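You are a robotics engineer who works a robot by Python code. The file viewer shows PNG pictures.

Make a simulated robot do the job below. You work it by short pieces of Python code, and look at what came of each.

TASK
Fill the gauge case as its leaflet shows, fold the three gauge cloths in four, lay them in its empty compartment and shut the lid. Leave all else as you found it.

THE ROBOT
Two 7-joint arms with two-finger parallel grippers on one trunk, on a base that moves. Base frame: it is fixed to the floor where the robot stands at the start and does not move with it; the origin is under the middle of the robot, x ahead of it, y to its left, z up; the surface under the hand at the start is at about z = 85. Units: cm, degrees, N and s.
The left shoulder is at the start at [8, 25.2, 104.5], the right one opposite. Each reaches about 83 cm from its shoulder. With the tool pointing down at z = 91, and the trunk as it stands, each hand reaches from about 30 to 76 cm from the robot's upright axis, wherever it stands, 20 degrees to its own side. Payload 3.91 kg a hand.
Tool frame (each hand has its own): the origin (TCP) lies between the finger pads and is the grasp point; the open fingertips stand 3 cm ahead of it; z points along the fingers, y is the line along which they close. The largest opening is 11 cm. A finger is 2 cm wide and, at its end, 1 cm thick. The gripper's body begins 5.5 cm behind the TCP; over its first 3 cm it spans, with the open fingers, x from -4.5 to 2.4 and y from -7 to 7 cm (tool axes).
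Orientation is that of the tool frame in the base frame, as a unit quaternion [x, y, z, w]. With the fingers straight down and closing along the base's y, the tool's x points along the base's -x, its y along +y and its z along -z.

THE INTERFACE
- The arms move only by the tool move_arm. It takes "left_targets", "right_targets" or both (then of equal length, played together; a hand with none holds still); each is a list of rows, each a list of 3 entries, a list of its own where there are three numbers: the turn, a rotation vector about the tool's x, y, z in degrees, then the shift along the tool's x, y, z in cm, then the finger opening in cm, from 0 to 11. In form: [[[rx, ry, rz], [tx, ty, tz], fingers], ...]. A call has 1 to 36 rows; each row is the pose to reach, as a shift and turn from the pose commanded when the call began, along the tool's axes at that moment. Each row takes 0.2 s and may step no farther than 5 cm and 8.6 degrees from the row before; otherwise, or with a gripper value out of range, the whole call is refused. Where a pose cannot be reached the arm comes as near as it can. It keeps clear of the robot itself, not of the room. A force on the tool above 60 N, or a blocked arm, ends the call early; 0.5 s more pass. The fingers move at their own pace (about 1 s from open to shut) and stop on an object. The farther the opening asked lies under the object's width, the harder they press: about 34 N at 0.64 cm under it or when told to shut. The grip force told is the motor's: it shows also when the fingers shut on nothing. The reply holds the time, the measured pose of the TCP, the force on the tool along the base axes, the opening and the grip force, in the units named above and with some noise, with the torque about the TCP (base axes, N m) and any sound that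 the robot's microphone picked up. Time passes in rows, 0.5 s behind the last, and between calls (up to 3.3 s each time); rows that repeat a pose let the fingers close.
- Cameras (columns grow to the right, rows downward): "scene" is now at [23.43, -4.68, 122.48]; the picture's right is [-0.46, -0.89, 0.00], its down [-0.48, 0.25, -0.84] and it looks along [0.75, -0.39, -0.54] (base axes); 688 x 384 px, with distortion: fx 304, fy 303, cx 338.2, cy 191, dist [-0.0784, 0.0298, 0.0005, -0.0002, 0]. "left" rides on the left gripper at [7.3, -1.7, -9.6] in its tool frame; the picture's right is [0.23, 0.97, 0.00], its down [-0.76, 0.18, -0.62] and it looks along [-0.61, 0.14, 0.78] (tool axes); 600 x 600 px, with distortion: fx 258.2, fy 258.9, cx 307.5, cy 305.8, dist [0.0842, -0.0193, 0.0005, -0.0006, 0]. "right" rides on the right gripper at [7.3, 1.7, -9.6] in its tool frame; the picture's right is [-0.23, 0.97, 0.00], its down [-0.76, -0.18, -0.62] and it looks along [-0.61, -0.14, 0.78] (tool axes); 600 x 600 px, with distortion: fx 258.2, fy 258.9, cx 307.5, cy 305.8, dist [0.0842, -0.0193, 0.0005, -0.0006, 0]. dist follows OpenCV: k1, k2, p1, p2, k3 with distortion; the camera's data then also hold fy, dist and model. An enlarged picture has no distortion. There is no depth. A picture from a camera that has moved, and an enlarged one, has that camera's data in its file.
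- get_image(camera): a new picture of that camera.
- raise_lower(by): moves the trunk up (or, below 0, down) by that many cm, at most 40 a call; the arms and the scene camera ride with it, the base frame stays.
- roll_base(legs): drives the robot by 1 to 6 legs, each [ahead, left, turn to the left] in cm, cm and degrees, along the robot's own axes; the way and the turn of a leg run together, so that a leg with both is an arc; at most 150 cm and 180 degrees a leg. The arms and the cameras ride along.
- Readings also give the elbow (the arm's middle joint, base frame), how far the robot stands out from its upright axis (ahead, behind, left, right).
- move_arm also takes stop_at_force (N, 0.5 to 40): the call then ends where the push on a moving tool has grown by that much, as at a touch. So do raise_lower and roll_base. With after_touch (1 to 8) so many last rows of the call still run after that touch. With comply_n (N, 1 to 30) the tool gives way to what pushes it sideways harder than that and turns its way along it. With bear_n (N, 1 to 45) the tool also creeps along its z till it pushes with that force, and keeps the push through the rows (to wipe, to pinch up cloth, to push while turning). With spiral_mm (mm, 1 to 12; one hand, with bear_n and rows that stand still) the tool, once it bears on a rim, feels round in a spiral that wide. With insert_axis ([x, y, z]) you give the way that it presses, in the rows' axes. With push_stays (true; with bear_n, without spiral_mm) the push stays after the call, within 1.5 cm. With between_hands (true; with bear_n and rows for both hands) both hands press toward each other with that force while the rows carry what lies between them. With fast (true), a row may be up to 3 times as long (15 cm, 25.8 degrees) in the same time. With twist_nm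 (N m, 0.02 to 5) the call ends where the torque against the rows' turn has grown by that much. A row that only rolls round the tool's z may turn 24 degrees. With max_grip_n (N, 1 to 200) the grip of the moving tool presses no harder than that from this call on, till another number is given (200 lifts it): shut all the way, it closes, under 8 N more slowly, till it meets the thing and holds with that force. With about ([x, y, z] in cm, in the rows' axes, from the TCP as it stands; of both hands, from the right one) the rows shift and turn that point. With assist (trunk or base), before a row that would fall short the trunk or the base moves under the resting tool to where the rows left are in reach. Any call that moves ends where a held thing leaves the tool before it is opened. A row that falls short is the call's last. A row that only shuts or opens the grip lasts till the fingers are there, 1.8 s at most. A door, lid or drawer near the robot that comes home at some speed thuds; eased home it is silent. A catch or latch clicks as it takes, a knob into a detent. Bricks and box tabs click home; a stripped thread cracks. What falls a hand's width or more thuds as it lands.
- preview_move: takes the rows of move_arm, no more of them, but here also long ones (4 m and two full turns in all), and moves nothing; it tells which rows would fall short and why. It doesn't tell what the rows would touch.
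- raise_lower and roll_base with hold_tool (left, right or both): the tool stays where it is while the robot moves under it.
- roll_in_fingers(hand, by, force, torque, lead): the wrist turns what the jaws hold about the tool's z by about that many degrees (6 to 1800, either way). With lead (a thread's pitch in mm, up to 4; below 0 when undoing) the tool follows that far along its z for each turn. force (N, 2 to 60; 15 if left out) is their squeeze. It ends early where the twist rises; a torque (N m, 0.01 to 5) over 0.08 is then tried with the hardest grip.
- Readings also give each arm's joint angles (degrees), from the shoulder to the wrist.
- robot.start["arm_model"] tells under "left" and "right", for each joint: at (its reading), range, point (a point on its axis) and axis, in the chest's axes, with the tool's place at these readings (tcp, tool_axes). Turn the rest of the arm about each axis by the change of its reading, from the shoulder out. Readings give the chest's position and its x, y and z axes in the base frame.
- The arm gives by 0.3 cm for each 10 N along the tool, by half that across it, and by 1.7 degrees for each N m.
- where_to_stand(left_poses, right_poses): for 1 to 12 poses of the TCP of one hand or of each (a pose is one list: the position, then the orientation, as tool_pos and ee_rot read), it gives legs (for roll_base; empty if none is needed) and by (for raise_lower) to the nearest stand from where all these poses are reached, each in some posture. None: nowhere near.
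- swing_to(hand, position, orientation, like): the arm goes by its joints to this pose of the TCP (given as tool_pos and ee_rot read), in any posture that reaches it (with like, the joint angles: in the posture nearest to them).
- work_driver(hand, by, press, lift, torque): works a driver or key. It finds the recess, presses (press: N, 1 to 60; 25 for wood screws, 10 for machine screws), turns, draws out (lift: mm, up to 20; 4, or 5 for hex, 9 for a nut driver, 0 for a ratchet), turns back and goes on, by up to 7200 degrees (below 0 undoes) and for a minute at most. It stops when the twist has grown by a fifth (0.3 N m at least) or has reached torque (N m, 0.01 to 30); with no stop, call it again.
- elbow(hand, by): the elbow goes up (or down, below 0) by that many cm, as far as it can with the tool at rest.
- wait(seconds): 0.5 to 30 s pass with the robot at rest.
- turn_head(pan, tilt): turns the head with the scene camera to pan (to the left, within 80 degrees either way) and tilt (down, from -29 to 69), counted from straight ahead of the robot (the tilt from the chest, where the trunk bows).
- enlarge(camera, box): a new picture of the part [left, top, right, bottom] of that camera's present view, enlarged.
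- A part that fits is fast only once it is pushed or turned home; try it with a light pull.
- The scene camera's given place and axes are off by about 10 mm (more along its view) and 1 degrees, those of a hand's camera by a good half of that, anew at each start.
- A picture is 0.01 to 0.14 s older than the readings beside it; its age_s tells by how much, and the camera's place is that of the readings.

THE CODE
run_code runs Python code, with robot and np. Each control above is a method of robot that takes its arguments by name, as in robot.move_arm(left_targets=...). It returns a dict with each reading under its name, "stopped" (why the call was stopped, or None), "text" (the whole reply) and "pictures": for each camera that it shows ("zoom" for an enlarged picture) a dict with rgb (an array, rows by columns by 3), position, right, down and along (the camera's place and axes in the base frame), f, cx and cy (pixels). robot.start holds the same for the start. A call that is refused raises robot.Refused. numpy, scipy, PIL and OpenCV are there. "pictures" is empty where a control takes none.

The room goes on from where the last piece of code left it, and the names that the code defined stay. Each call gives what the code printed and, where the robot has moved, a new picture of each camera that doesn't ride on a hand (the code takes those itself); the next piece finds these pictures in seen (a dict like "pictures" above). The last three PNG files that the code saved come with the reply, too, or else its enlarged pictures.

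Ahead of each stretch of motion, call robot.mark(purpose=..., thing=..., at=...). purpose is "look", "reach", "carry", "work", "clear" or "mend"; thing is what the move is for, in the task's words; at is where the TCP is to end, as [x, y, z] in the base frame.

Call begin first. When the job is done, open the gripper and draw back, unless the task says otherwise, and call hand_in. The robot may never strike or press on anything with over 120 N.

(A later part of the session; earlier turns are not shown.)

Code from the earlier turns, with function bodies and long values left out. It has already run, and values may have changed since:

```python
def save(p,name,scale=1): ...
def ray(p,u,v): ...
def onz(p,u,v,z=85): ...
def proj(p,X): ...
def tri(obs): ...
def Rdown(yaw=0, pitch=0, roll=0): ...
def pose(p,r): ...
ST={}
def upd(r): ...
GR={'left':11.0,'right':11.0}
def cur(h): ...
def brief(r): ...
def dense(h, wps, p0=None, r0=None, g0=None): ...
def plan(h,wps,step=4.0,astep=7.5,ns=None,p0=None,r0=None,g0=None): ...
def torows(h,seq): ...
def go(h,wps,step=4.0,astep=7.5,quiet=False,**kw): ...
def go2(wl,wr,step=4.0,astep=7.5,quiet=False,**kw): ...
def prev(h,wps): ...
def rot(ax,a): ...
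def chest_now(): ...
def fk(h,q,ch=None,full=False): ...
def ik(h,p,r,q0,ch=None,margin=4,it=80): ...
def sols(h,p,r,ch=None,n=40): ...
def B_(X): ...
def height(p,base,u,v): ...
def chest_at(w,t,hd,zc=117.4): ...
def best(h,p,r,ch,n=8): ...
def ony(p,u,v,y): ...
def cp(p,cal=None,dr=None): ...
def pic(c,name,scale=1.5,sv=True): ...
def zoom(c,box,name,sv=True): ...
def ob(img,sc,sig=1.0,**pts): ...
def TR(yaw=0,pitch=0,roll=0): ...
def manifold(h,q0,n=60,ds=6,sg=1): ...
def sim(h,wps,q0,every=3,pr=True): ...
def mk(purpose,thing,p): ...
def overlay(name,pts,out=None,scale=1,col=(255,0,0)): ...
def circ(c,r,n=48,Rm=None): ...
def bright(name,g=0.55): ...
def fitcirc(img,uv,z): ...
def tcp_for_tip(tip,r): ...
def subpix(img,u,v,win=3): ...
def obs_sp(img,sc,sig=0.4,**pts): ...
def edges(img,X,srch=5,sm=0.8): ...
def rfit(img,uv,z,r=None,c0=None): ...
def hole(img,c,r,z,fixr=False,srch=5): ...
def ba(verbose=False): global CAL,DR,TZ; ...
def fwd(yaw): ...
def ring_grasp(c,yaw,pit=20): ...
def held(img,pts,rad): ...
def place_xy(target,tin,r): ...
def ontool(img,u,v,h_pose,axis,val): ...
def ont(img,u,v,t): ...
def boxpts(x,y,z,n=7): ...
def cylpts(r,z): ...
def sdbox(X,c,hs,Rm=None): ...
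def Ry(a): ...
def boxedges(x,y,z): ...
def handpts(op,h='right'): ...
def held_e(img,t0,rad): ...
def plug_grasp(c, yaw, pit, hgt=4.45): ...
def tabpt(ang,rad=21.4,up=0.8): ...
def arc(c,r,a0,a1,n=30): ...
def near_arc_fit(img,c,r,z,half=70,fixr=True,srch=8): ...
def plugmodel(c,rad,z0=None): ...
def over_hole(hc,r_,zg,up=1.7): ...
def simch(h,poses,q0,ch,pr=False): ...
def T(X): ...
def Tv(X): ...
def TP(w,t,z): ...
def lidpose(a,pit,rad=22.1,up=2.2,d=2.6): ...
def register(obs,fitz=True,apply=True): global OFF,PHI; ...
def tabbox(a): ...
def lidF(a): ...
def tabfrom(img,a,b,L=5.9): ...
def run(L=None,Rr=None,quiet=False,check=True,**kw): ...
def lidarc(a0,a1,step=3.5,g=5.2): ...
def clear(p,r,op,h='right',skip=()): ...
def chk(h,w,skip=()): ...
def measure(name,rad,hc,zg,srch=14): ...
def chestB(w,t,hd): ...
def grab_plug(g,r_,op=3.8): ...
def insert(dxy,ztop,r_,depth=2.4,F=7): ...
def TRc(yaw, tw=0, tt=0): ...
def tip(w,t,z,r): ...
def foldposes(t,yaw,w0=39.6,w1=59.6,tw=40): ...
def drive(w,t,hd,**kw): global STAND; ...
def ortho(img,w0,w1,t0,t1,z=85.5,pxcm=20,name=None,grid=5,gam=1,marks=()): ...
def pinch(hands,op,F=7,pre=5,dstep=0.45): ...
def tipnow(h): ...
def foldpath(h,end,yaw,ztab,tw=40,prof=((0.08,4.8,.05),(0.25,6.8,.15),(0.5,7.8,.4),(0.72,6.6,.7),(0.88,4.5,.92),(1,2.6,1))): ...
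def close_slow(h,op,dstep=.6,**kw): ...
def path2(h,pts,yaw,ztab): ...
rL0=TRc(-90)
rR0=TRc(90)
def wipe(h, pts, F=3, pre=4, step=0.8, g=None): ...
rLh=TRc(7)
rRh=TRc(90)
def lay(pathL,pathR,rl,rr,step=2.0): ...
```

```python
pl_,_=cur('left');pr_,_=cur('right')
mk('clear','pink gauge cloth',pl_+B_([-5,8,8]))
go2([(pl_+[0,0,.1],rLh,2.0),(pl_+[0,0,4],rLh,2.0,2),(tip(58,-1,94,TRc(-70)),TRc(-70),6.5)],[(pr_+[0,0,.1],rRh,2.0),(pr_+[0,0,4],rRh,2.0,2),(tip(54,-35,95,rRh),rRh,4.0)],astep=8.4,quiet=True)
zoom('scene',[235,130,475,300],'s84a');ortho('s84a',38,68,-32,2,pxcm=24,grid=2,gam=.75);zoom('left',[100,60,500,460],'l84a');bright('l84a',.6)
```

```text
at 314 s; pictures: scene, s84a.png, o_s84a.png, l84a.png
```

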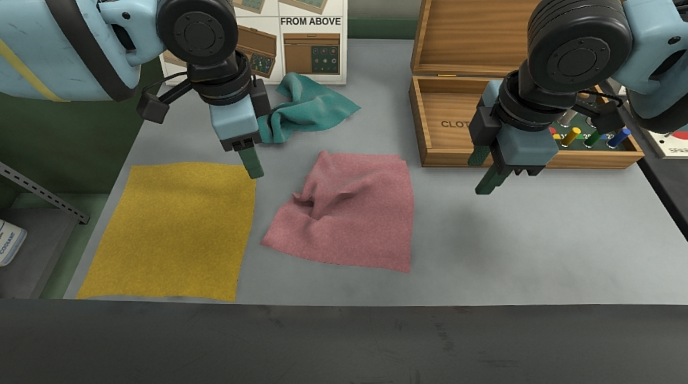

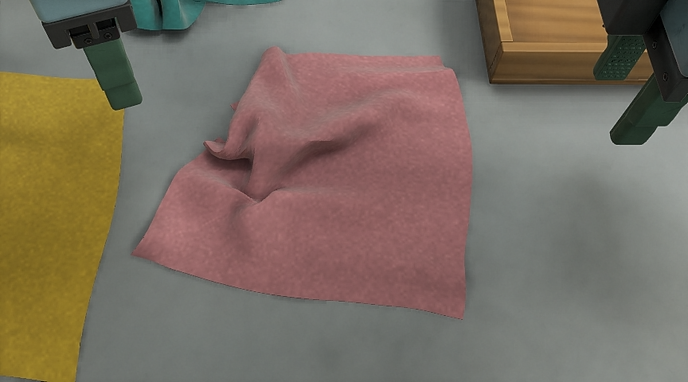

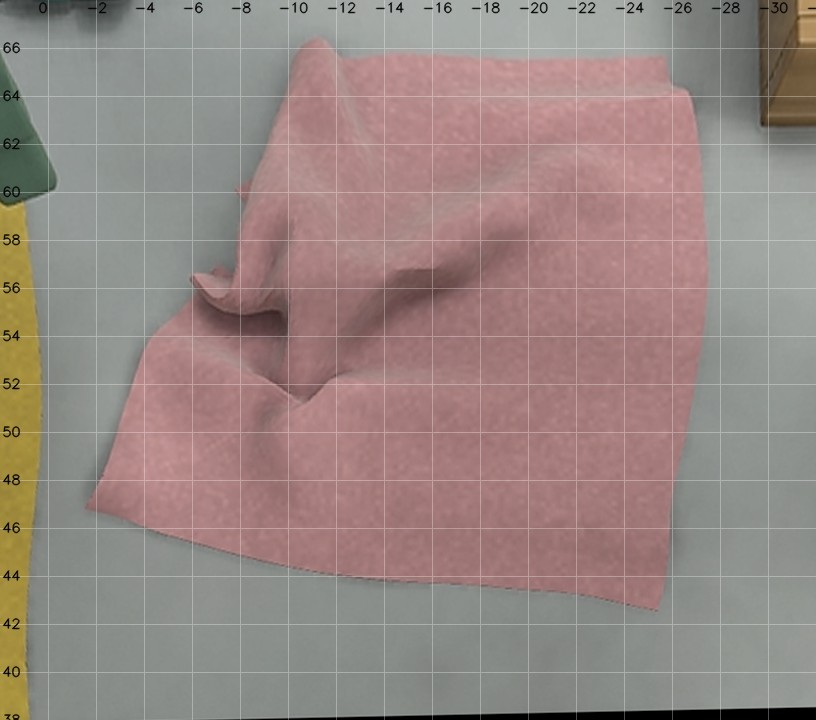

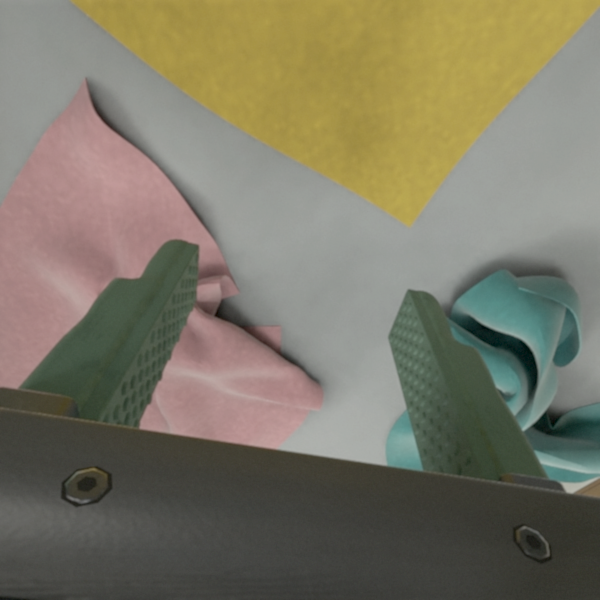

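```python
rLw=TRc(-90,0,15);rRw=TRc(90,0,-15)
a=(47.3,-9.3);b=(58.5,-15.0)
mk('mend','pink gauge cloth',tip(42,-7.5,85.3,rLw))
go2([(tip(*a,89,rLw),rLw,0.0),(tip(*a,85.8,rLw),rLw,0.0,1.3)],[(tip(*b,89.5,rRw),rRw,0.0),(tip(*b,86.25,rRw),rRw,0.0,1.3)],quiet=True)
def wipe2(ptsL,ptsR,F,pre=5,step=.7):
    S={}
    for h,pts in(('left',ptsL),('right',ptsR)):
        p,r=cur(h);z=tipnow(h)[2];g=GR[h]
        S[h]=[(p,r,g)]*pre+(plan(h,[(tip(w_,t_,z,r),r,g) for w_,t_ in pts],step=step)[0] if pts else [])
    r=run(S['left']+[S['left'][-1]],S['right']+[S['right'][-1]],quiet=True,bear_n=F)
    for h in S: print(h,'tip',tipnow(h),'F',Tv(r[h+'_contact_force']))
wipe2([(42.3,-7.6)],[],8)
zoom('left',[130,60,490,420],'l85a');bright('l85a',.6);zoom('right',[130,60,490,420],'r85a');bright('r85a',.6)
```

```text
left tip [42.52 -8.04 85.03] F [ 4.94 -2.14  9.6 ]
right tip [ 58.44 -14.69  85.63] F [-0.6   1.17  6.6 ]
at 320 s; pictures: scene, l85a.png, r85a.png
```

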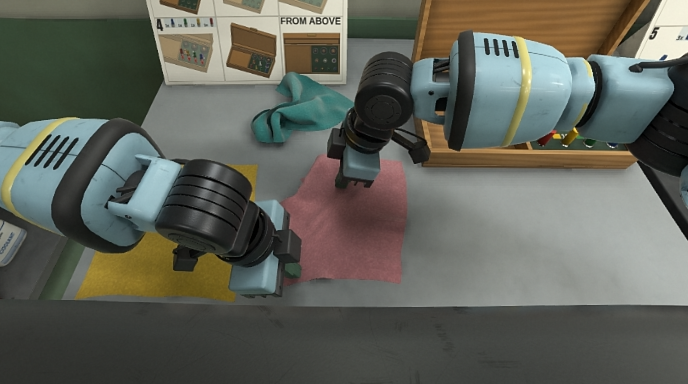

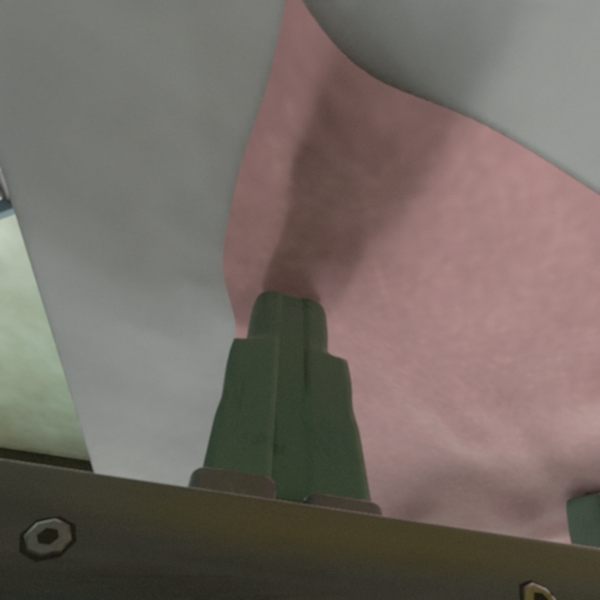

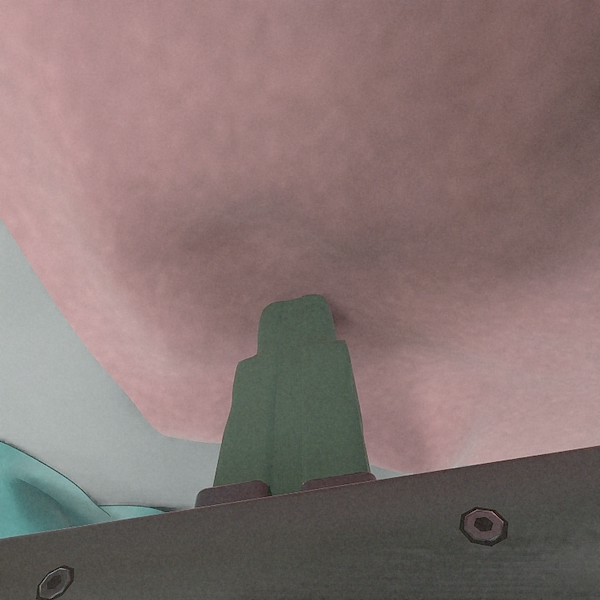

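```python
pl_,_=cur('left');pr_,_=cur('right')
mk('reach','pink gauge cloth',tip(52,-23,85.5,rR0))
go2([(pl_+[0,0,2.5],rLw,0,1.3),(tip(49,4,93,rL0),rL0,6.0)],[(pr_+[0,0,2.5],rRw,0,1.3),(tip(53,-32,93.5,rR0),rR0,6.0)],quiet=True)
zoom('scene',[235,130,475,310],'s86a');ortho('s86a',36,68,-32,2,pxcm=24,grid=2,gam=.75);zoom('left',[100,60,500,460],'l86a');bright('l86a',.6)
```

```text
at 322 s; pictures: scene, s86a.png, o_s86a.png, l86a.png
```

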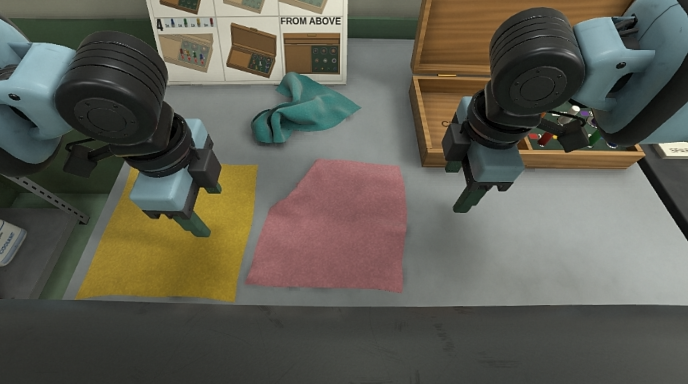

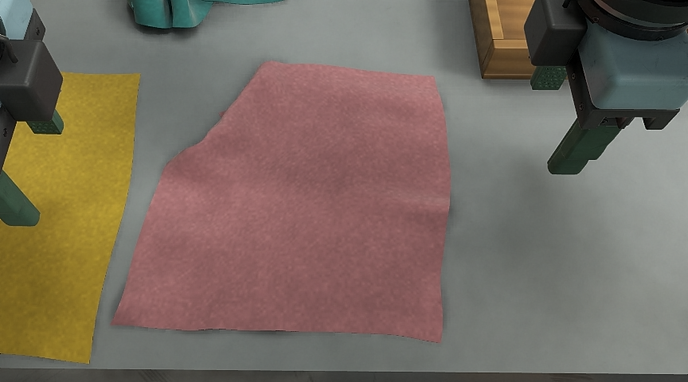

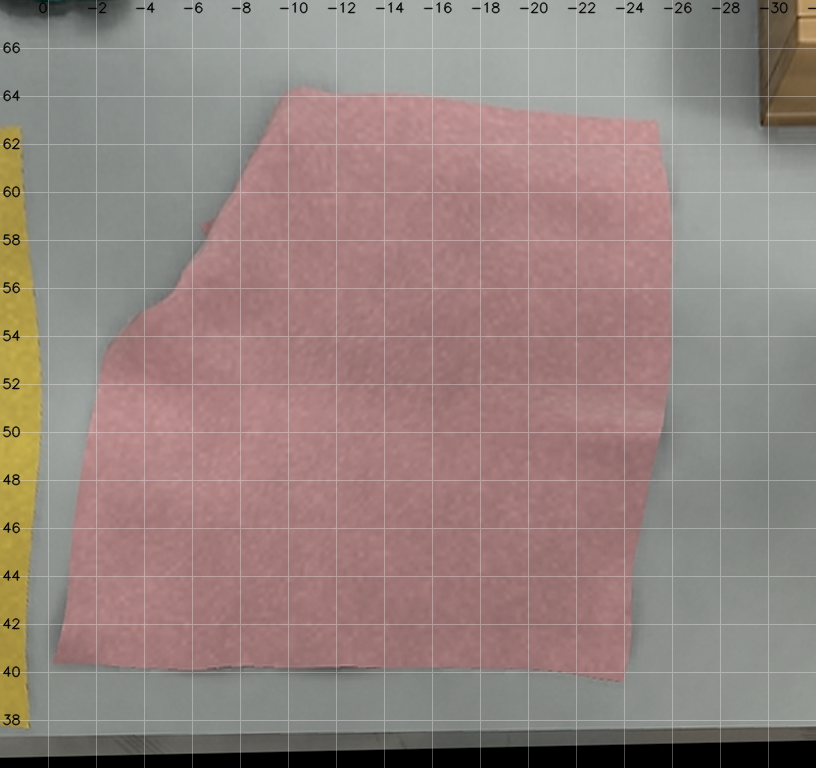

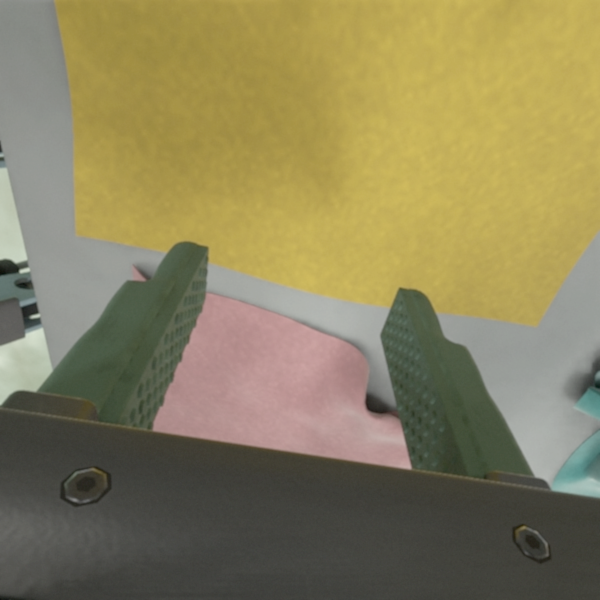

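```python
import inspect
pic('scene','s100',scale=2)
ortho('s100',34,95,-55,32,z=85.5,pxcm=14,gam=.8)
pic('left','l100');
print(tipnow('left'),tipnow('right'))
print(ST['text'])
```

```text
[48.92  4.13 92.63] [ 53.   -32.07  93.17]
taken
at 322 s; pictures: s100.png, o_s100.png, l100.png
```

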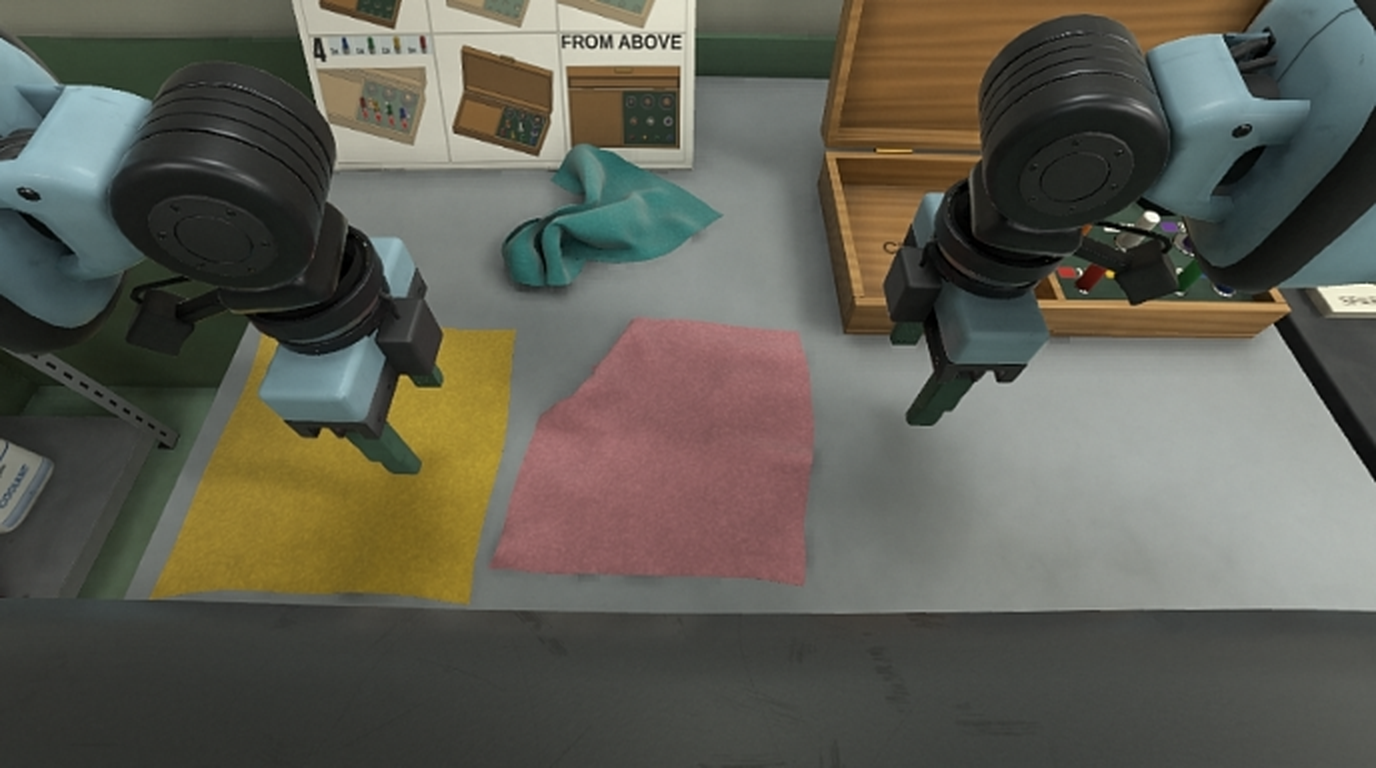

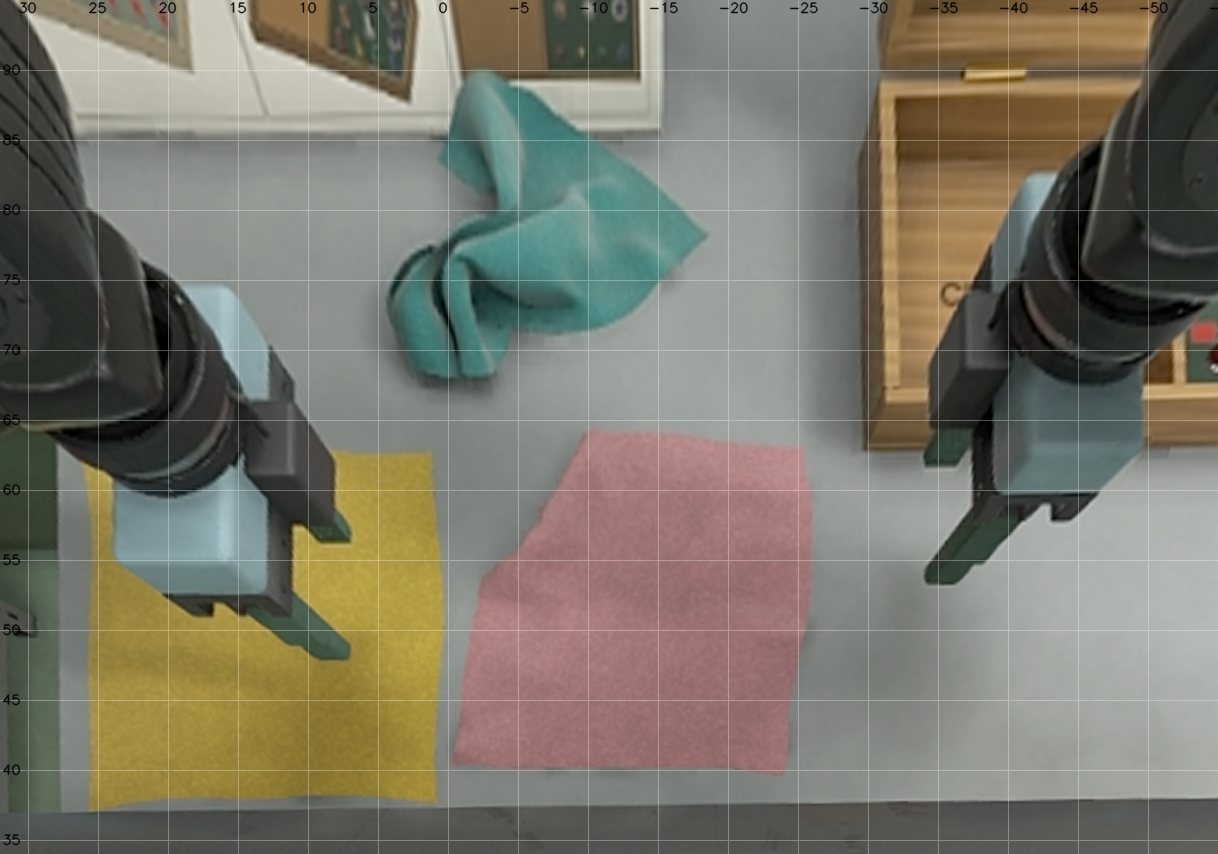

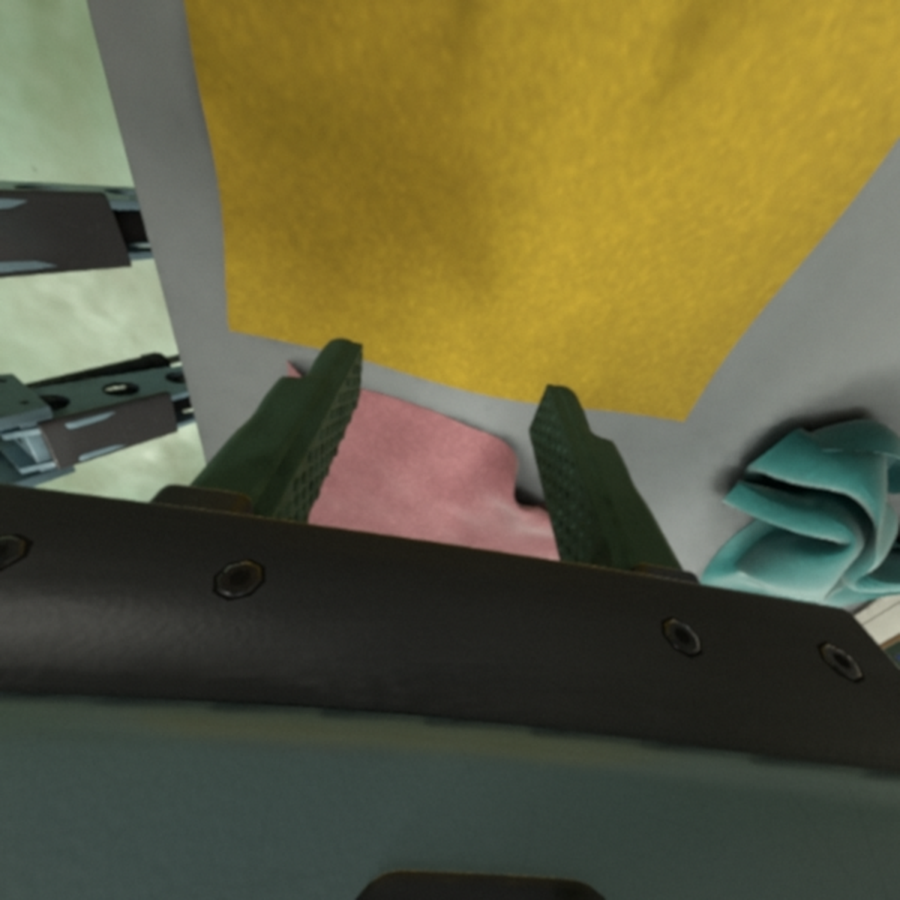

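```python
zoom('scene',[235,145,425,305],'z100')
ortho('z100',36,68,-30,4,z=85.5,pxcm=30,gam=.9,grid=2)
```

```text
at 322 s; pictures: z100.png, o_z100.png
```

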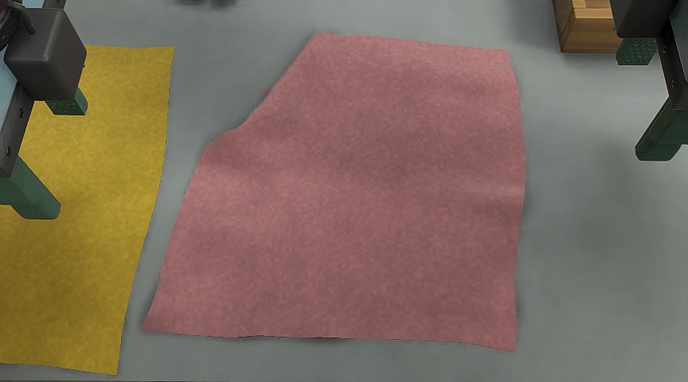

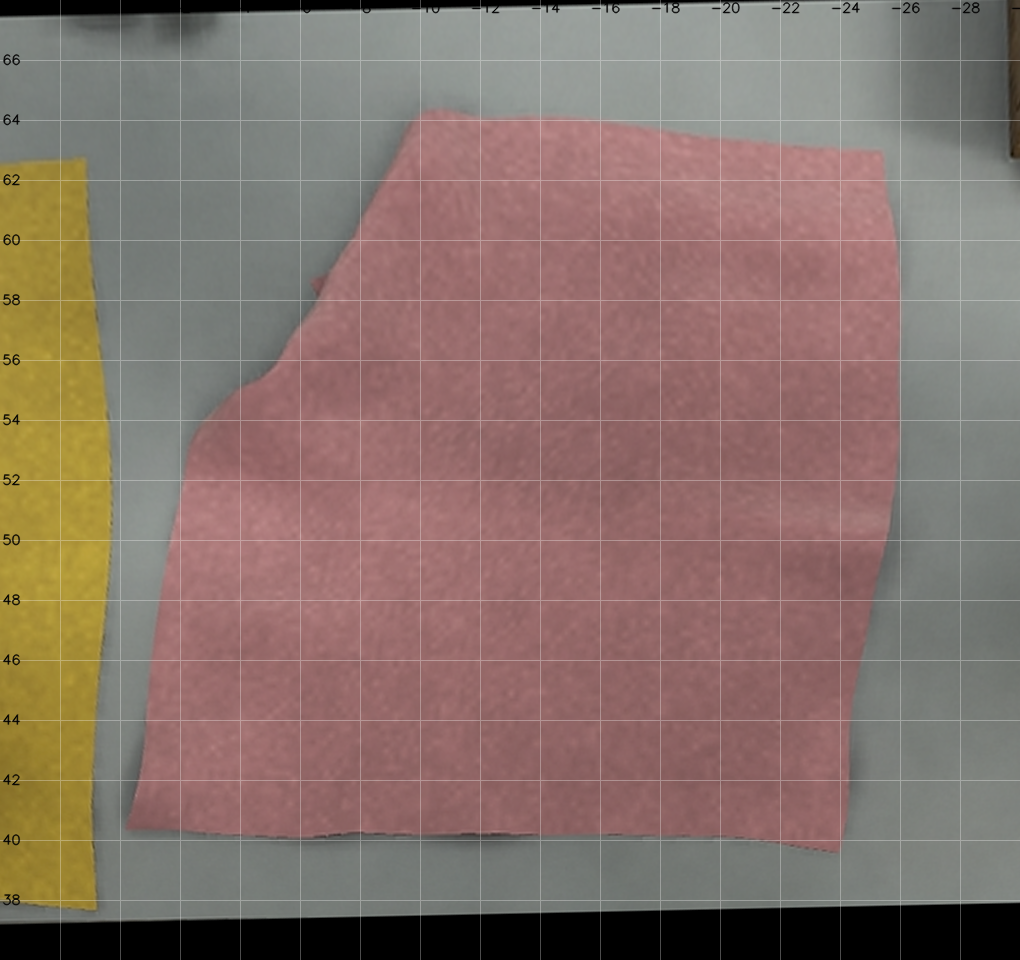

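```python
rl=TR(-90);rr=TR(90)
print(rL0.approx_equal(rl),rR0.approx_equal(rr))
pl=tip(52.15,-5.0,84.8+3,rl);pr=tip(51.35,-23.5,85.3+3,rr)
mk('reach','pink gauge cloth',pl)
r=go2([(pl,rl,3.8,3)],[(pr,rr,3.8,3)],quiet=True)
pic('left','l101',sv=False);pic('right','r101',sv=False)
ortho('l101',36,68,-18,6,z=85.05,pxcm=28,gam=.8,grid=2,marks=[tipnow('left')])
ortho('r101',36,68,-34,-10,z=85.5,pxcm=28,gam=.8,grid=2,marks=[tipnow('right')])
print(tipnow('left'),tipnow('right'))
```

```text
True True
[52.16 -5.09 87.66] [ 51.44 -23.48  88.35]
at 323 s; pictures: scene, o_l101.png, o_r101.png
```

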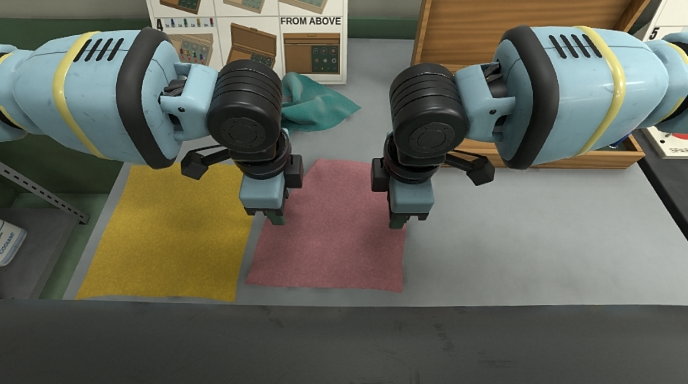

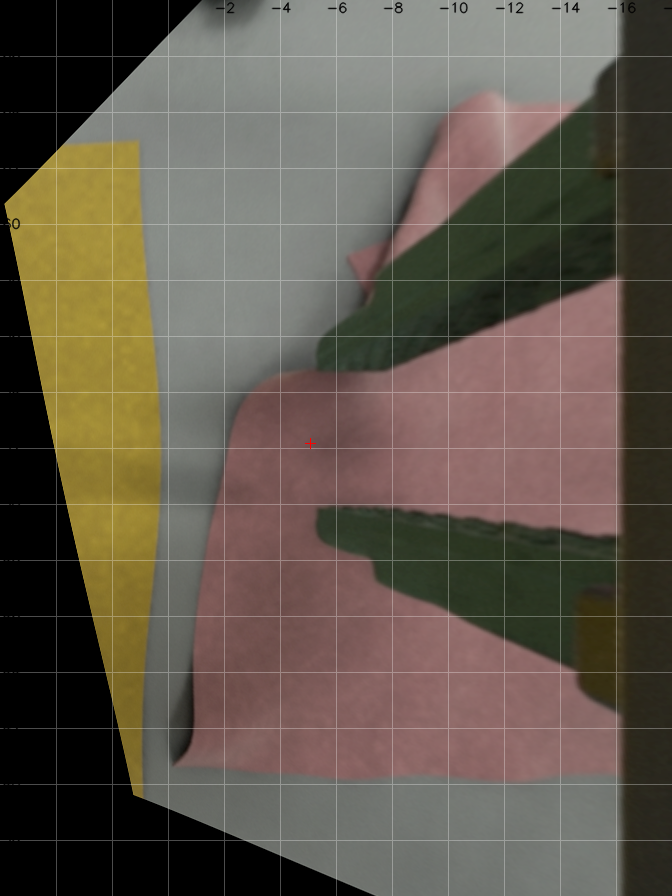

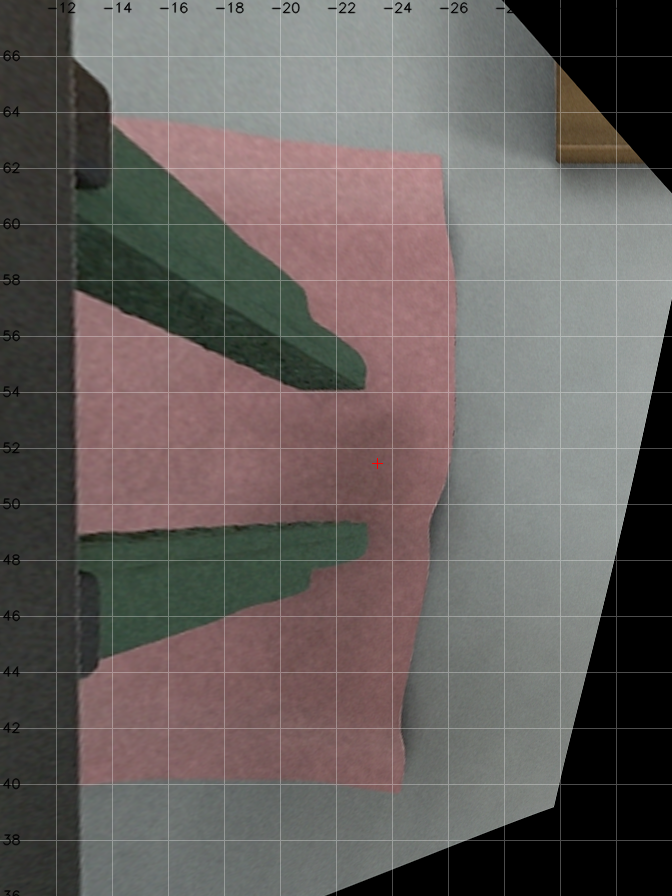

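```python
pl=tip(52.1,-4.9,84.8+.9,rl);pr=tip(50.95,-23.6,85.3+.7,rr)
mk('reach','pink gauge cloth',pl)
r=go2([(pl,rl,3.8,1.5)],[(pr,rr,3.8,1.5)],quiet=True)
r=pinch(['left','right'],3.8,F=7)
pic('left','l102');pic('right','r102')
```

```text
left tip [52.13 -4.95 84.87] w 0.0 g 21.3 F [0.7, 0.2, 7.3]
right tip [ 50.9  -23.53  85.33] w 0.2 g 34.5 F [1.0, 0.0, 7.4]
None []
at 327 s; pictures: scene, l102.png, r102.png
```

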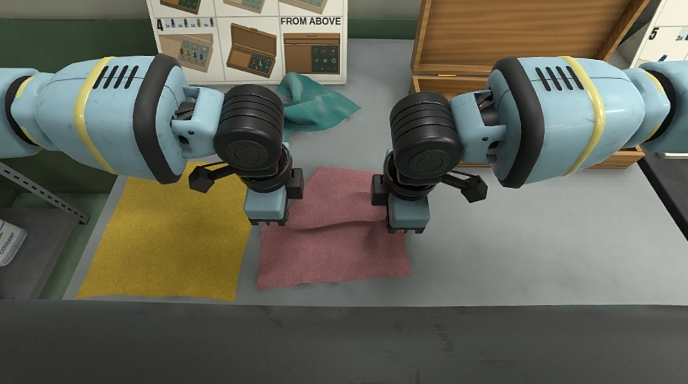

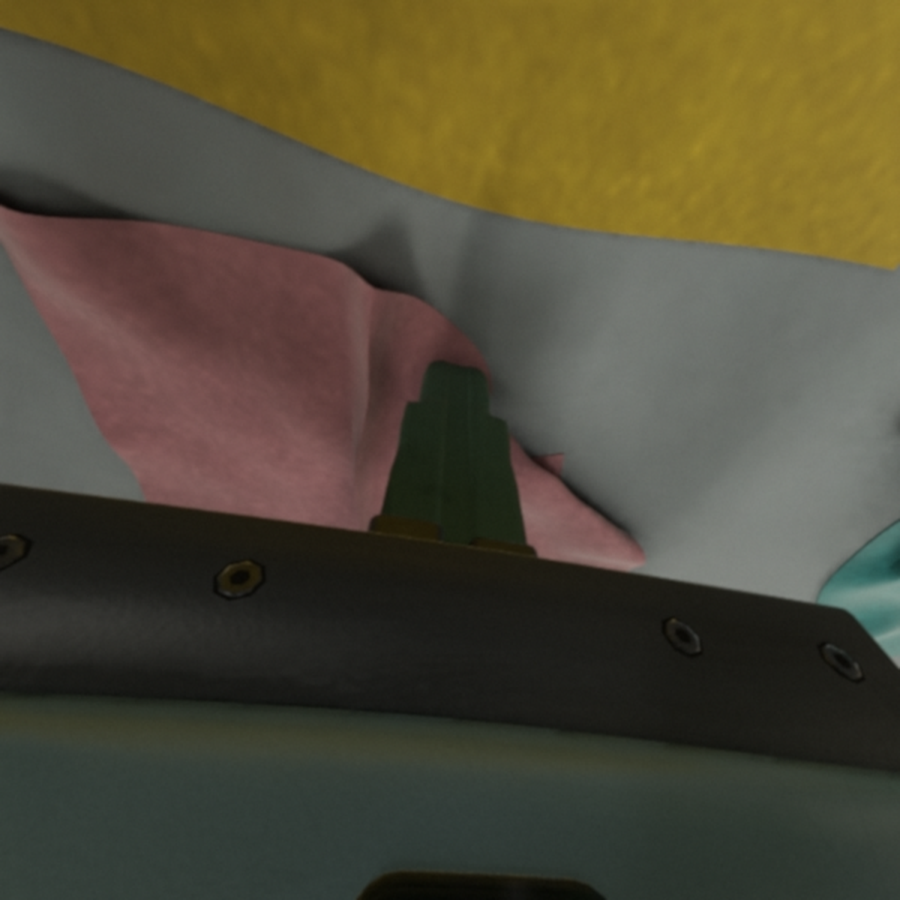

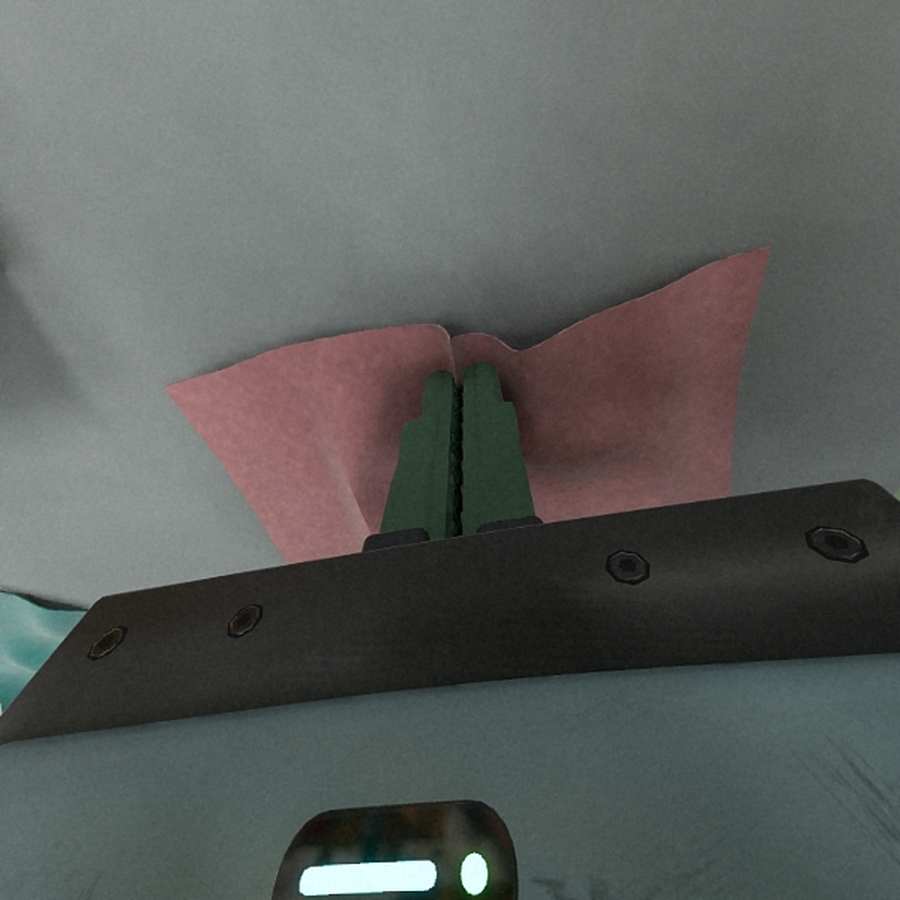

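```python
zoom('scene',[235,145,425,305],'z102')
ortho('z102',36,68,-30,4,z=85.5,pxcm=30,gam=.9,grid=2)
ortho('l102',36,68,-18,6,z=85.05,pxcm=28,gam=.7,grid=2,marks=[tipnow('left')])
```

```text
at 327 s; pictures: z102.png, o_z102.png, o_l102.png
```

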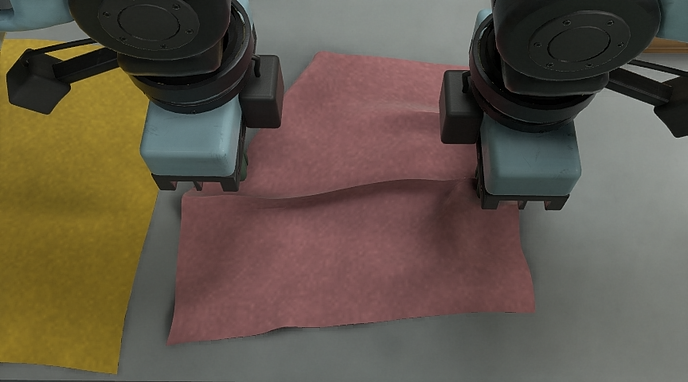

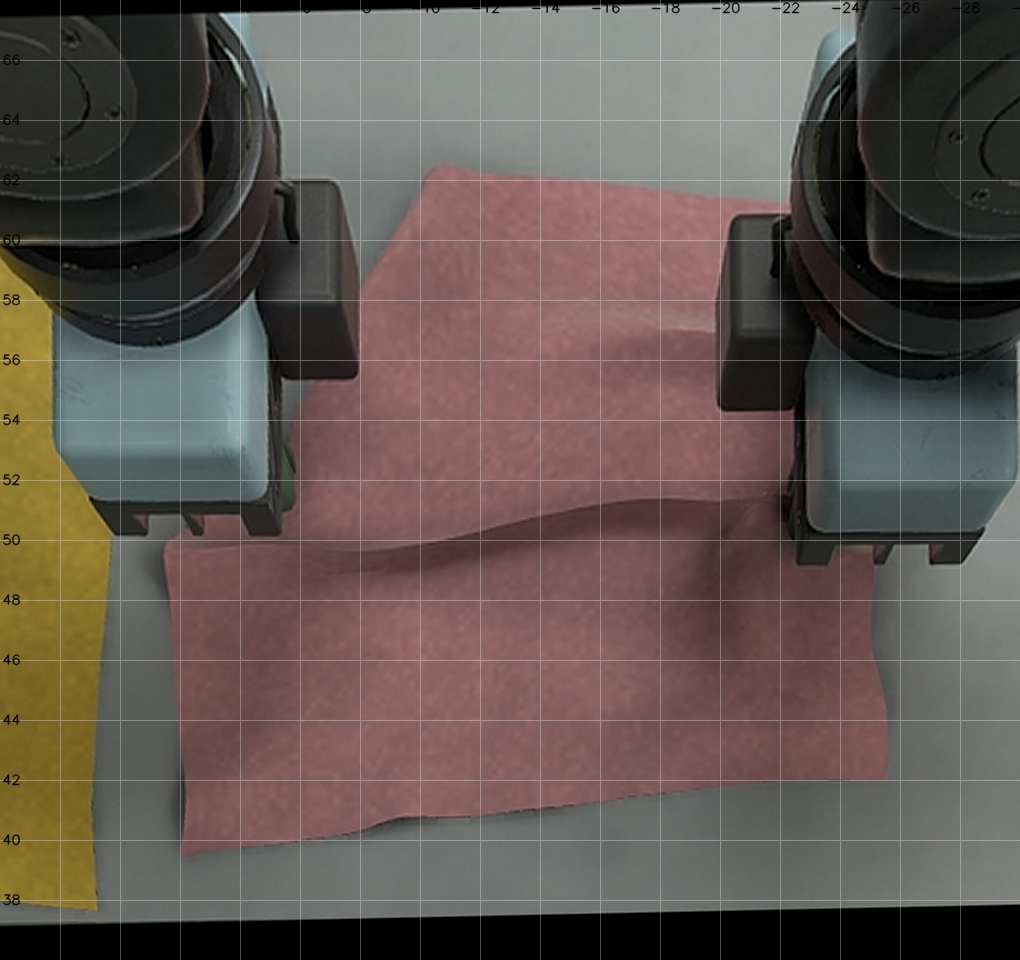

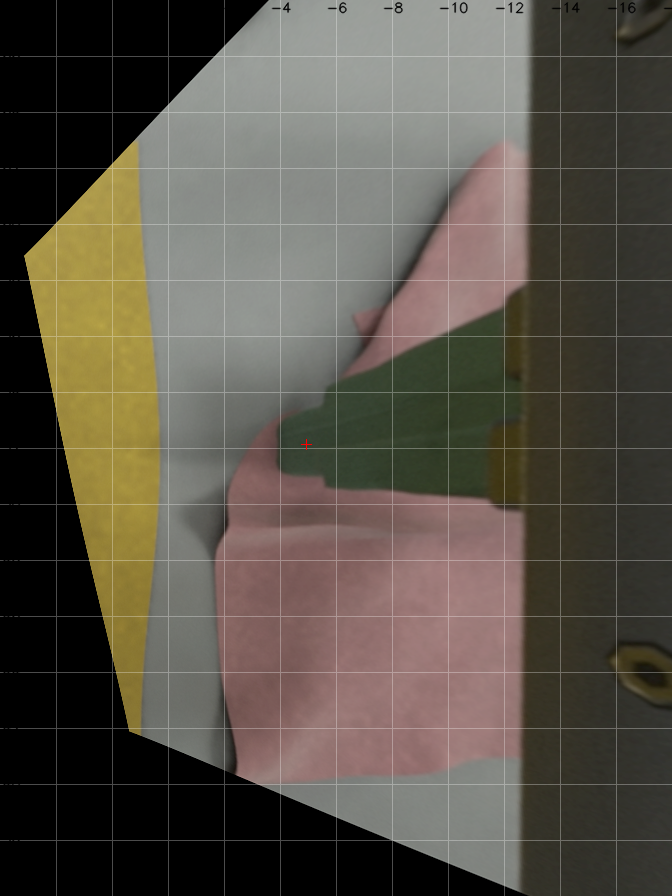

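```python
r1=TR(-118)
p1=tip(57.05,-6.15,84.8+.55,r1)
mk('mend','pink gauge cloth',p1)
a=tipnow('left')
r=go('left',[(tip(a[0]+.3,a[1]+.2,87.2,rl),rl,0,2.5),(tip(57.3,-5.6,87.0,r1),r1,0,2),(p1,r1,0,1.2)],quiet=True)
pic('left','l103');ortho('l103',48,68,-16,2,z=85.05,pxcm=40,gam=.7,grid=2,marks=[tipnow('left')]);print(tipnow('left'),r['left_contact_force'])
```

```text
[57.02 -6.05 85.06] [0.4, 0.0, 0.2]
at 329 s; pictures: scene, l103.png, o_l103.png
```

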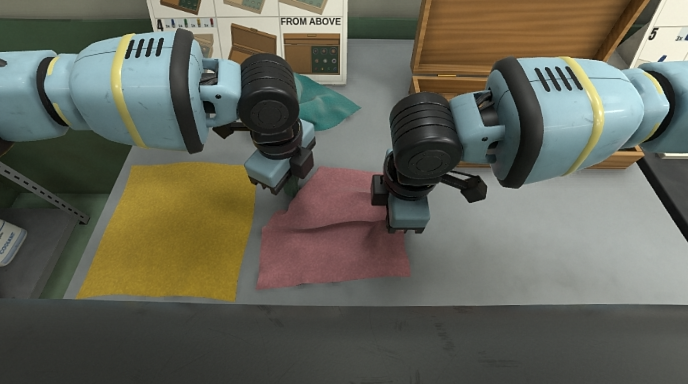

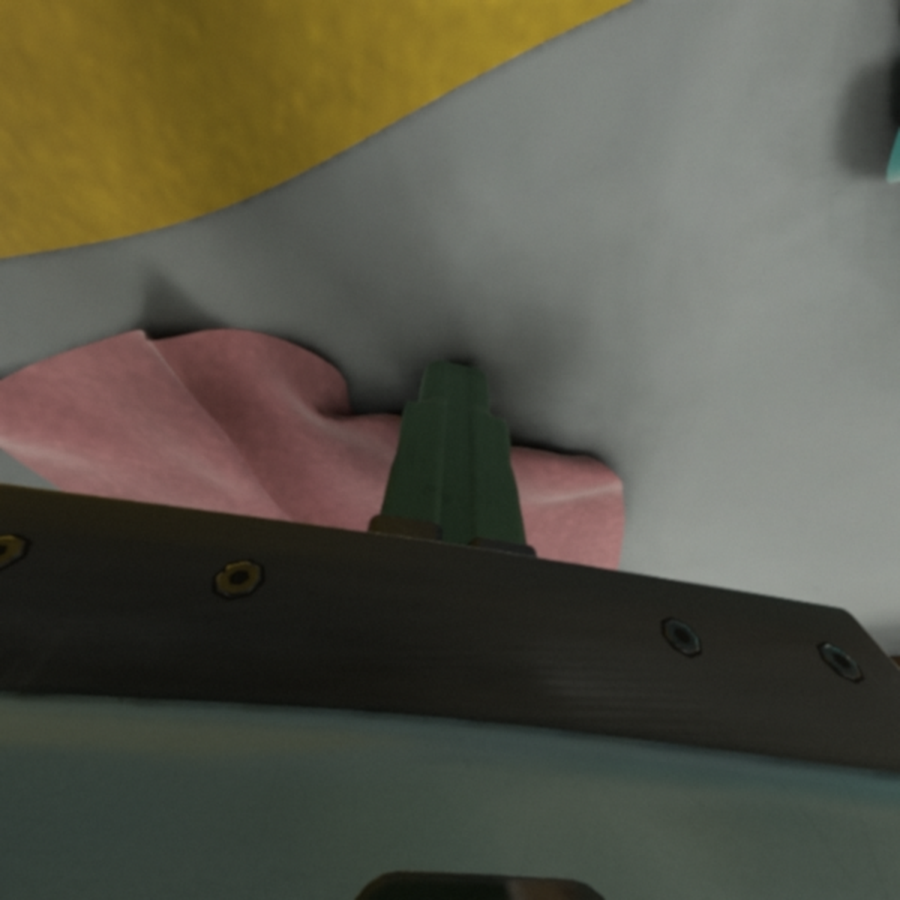

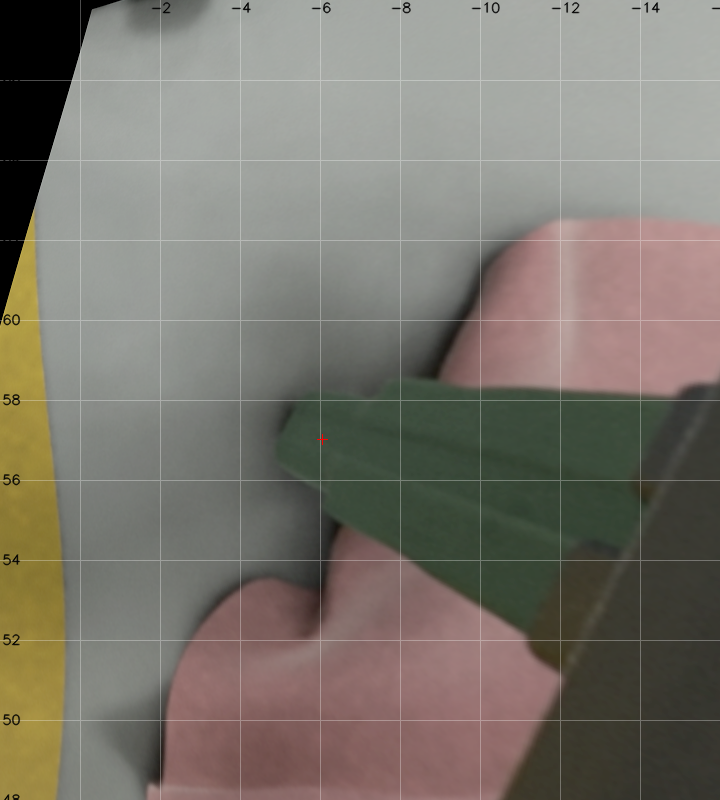

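```python
def wipe1(h,pts,F,pre=3,step=.8):
    p,r=cur(h);z=tipnow(h)[2];g=GR[h]
    S=[(p,r,g)]*pre+plan(h,[(tip(w_,t_,z,r),r,g) for w_,t_ in pts],step=step)[0]
    res=run(**{'L' if h=='left' else 'Rr':S},quiet=True,bear_n=F);print(h,tipnow(h),Tv(res[h+'_contact_force']));return res
mk('mend','pink gauge cloth',tip(63,-2.2,84.8,r1))
wipe1('left',[(59.4,-4.0)],5)
pic('left','l104',sv=False);ortho('l104',44,68,-16,2,z=85.05,pxcm=36,gam=.7,grid=2,marks=[tipnow('left')]);zoom('scene',[235,145,425,305],'z104')
```

```text
left [59.31 -4.08 84.78] [-0.63 -0.    4.5 ]
at 331 s; pictures: scene, o_l104.png, z104.png
```

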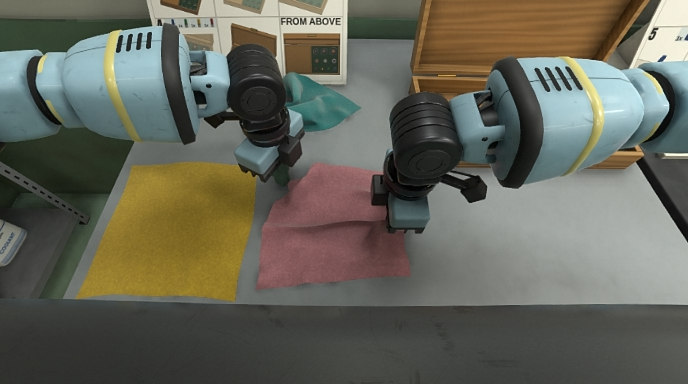

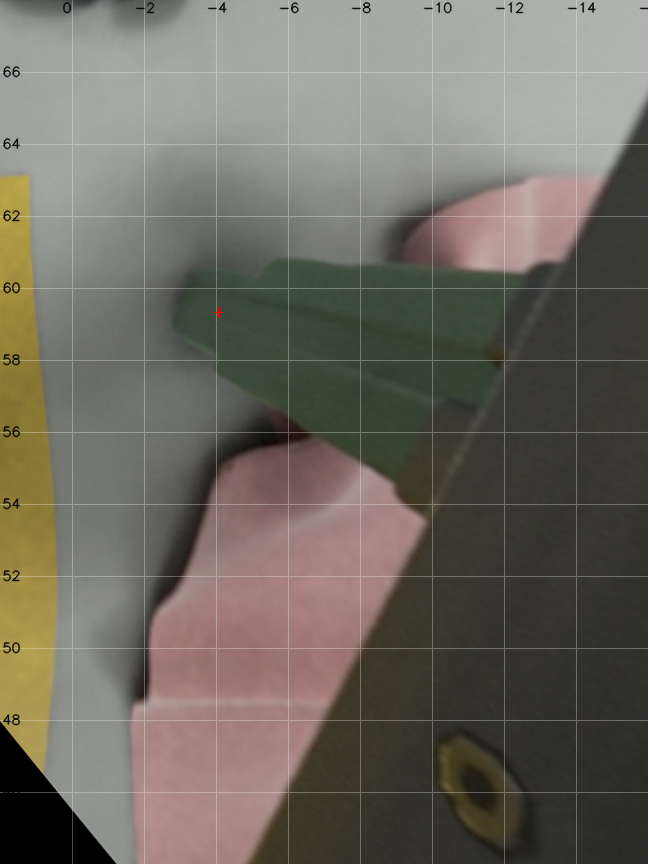

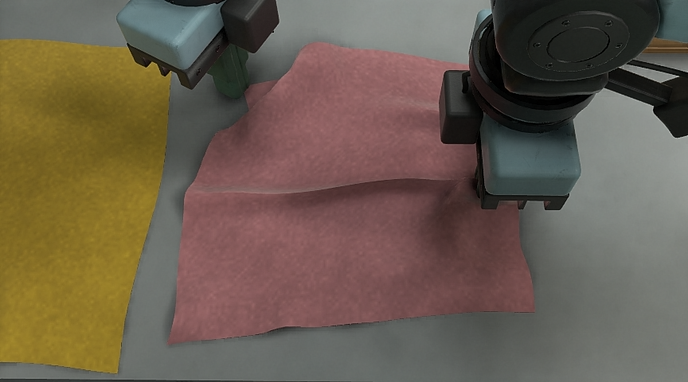

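```python
zoom('scene',[260,150,340,215],'z105')
ortho('z105',48,68,-16,2,z=85.5,pxcm=40,gam=.8,grid=2,marks=[tipnow('left')])
```

```text
at 331 s; pictures: z105.png, o_z105.png
```

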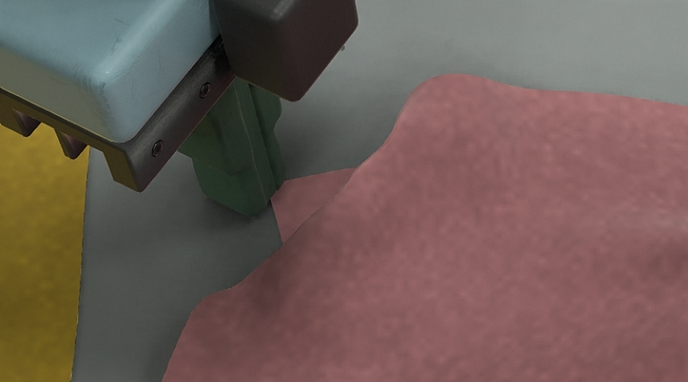

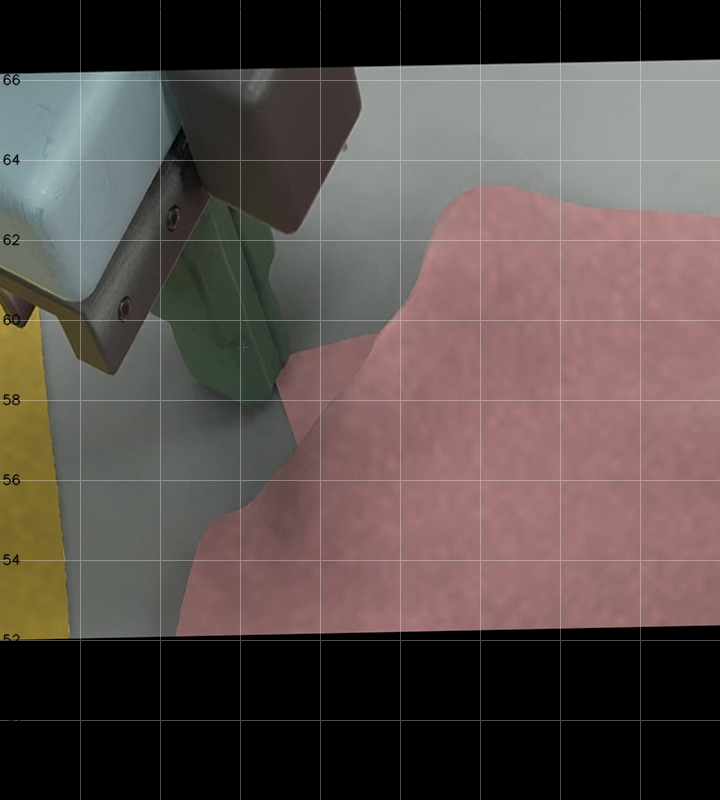

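```python
wipe1('left',[(63.8,-1.6)],5,pre=1)
pic('left','l106',sv=False);zoom('scene',[235,145,425,305],'z106');ortho('z106',36,68,-30,4,z=85.5,pxcm=30,gam=.9,grid=2)
```

```text
left [63.73 -1.58 84.79] [-0.38 -0.44  4.2 ]
at 333 s; pictures: scene, z106.png, o_z106.png
```

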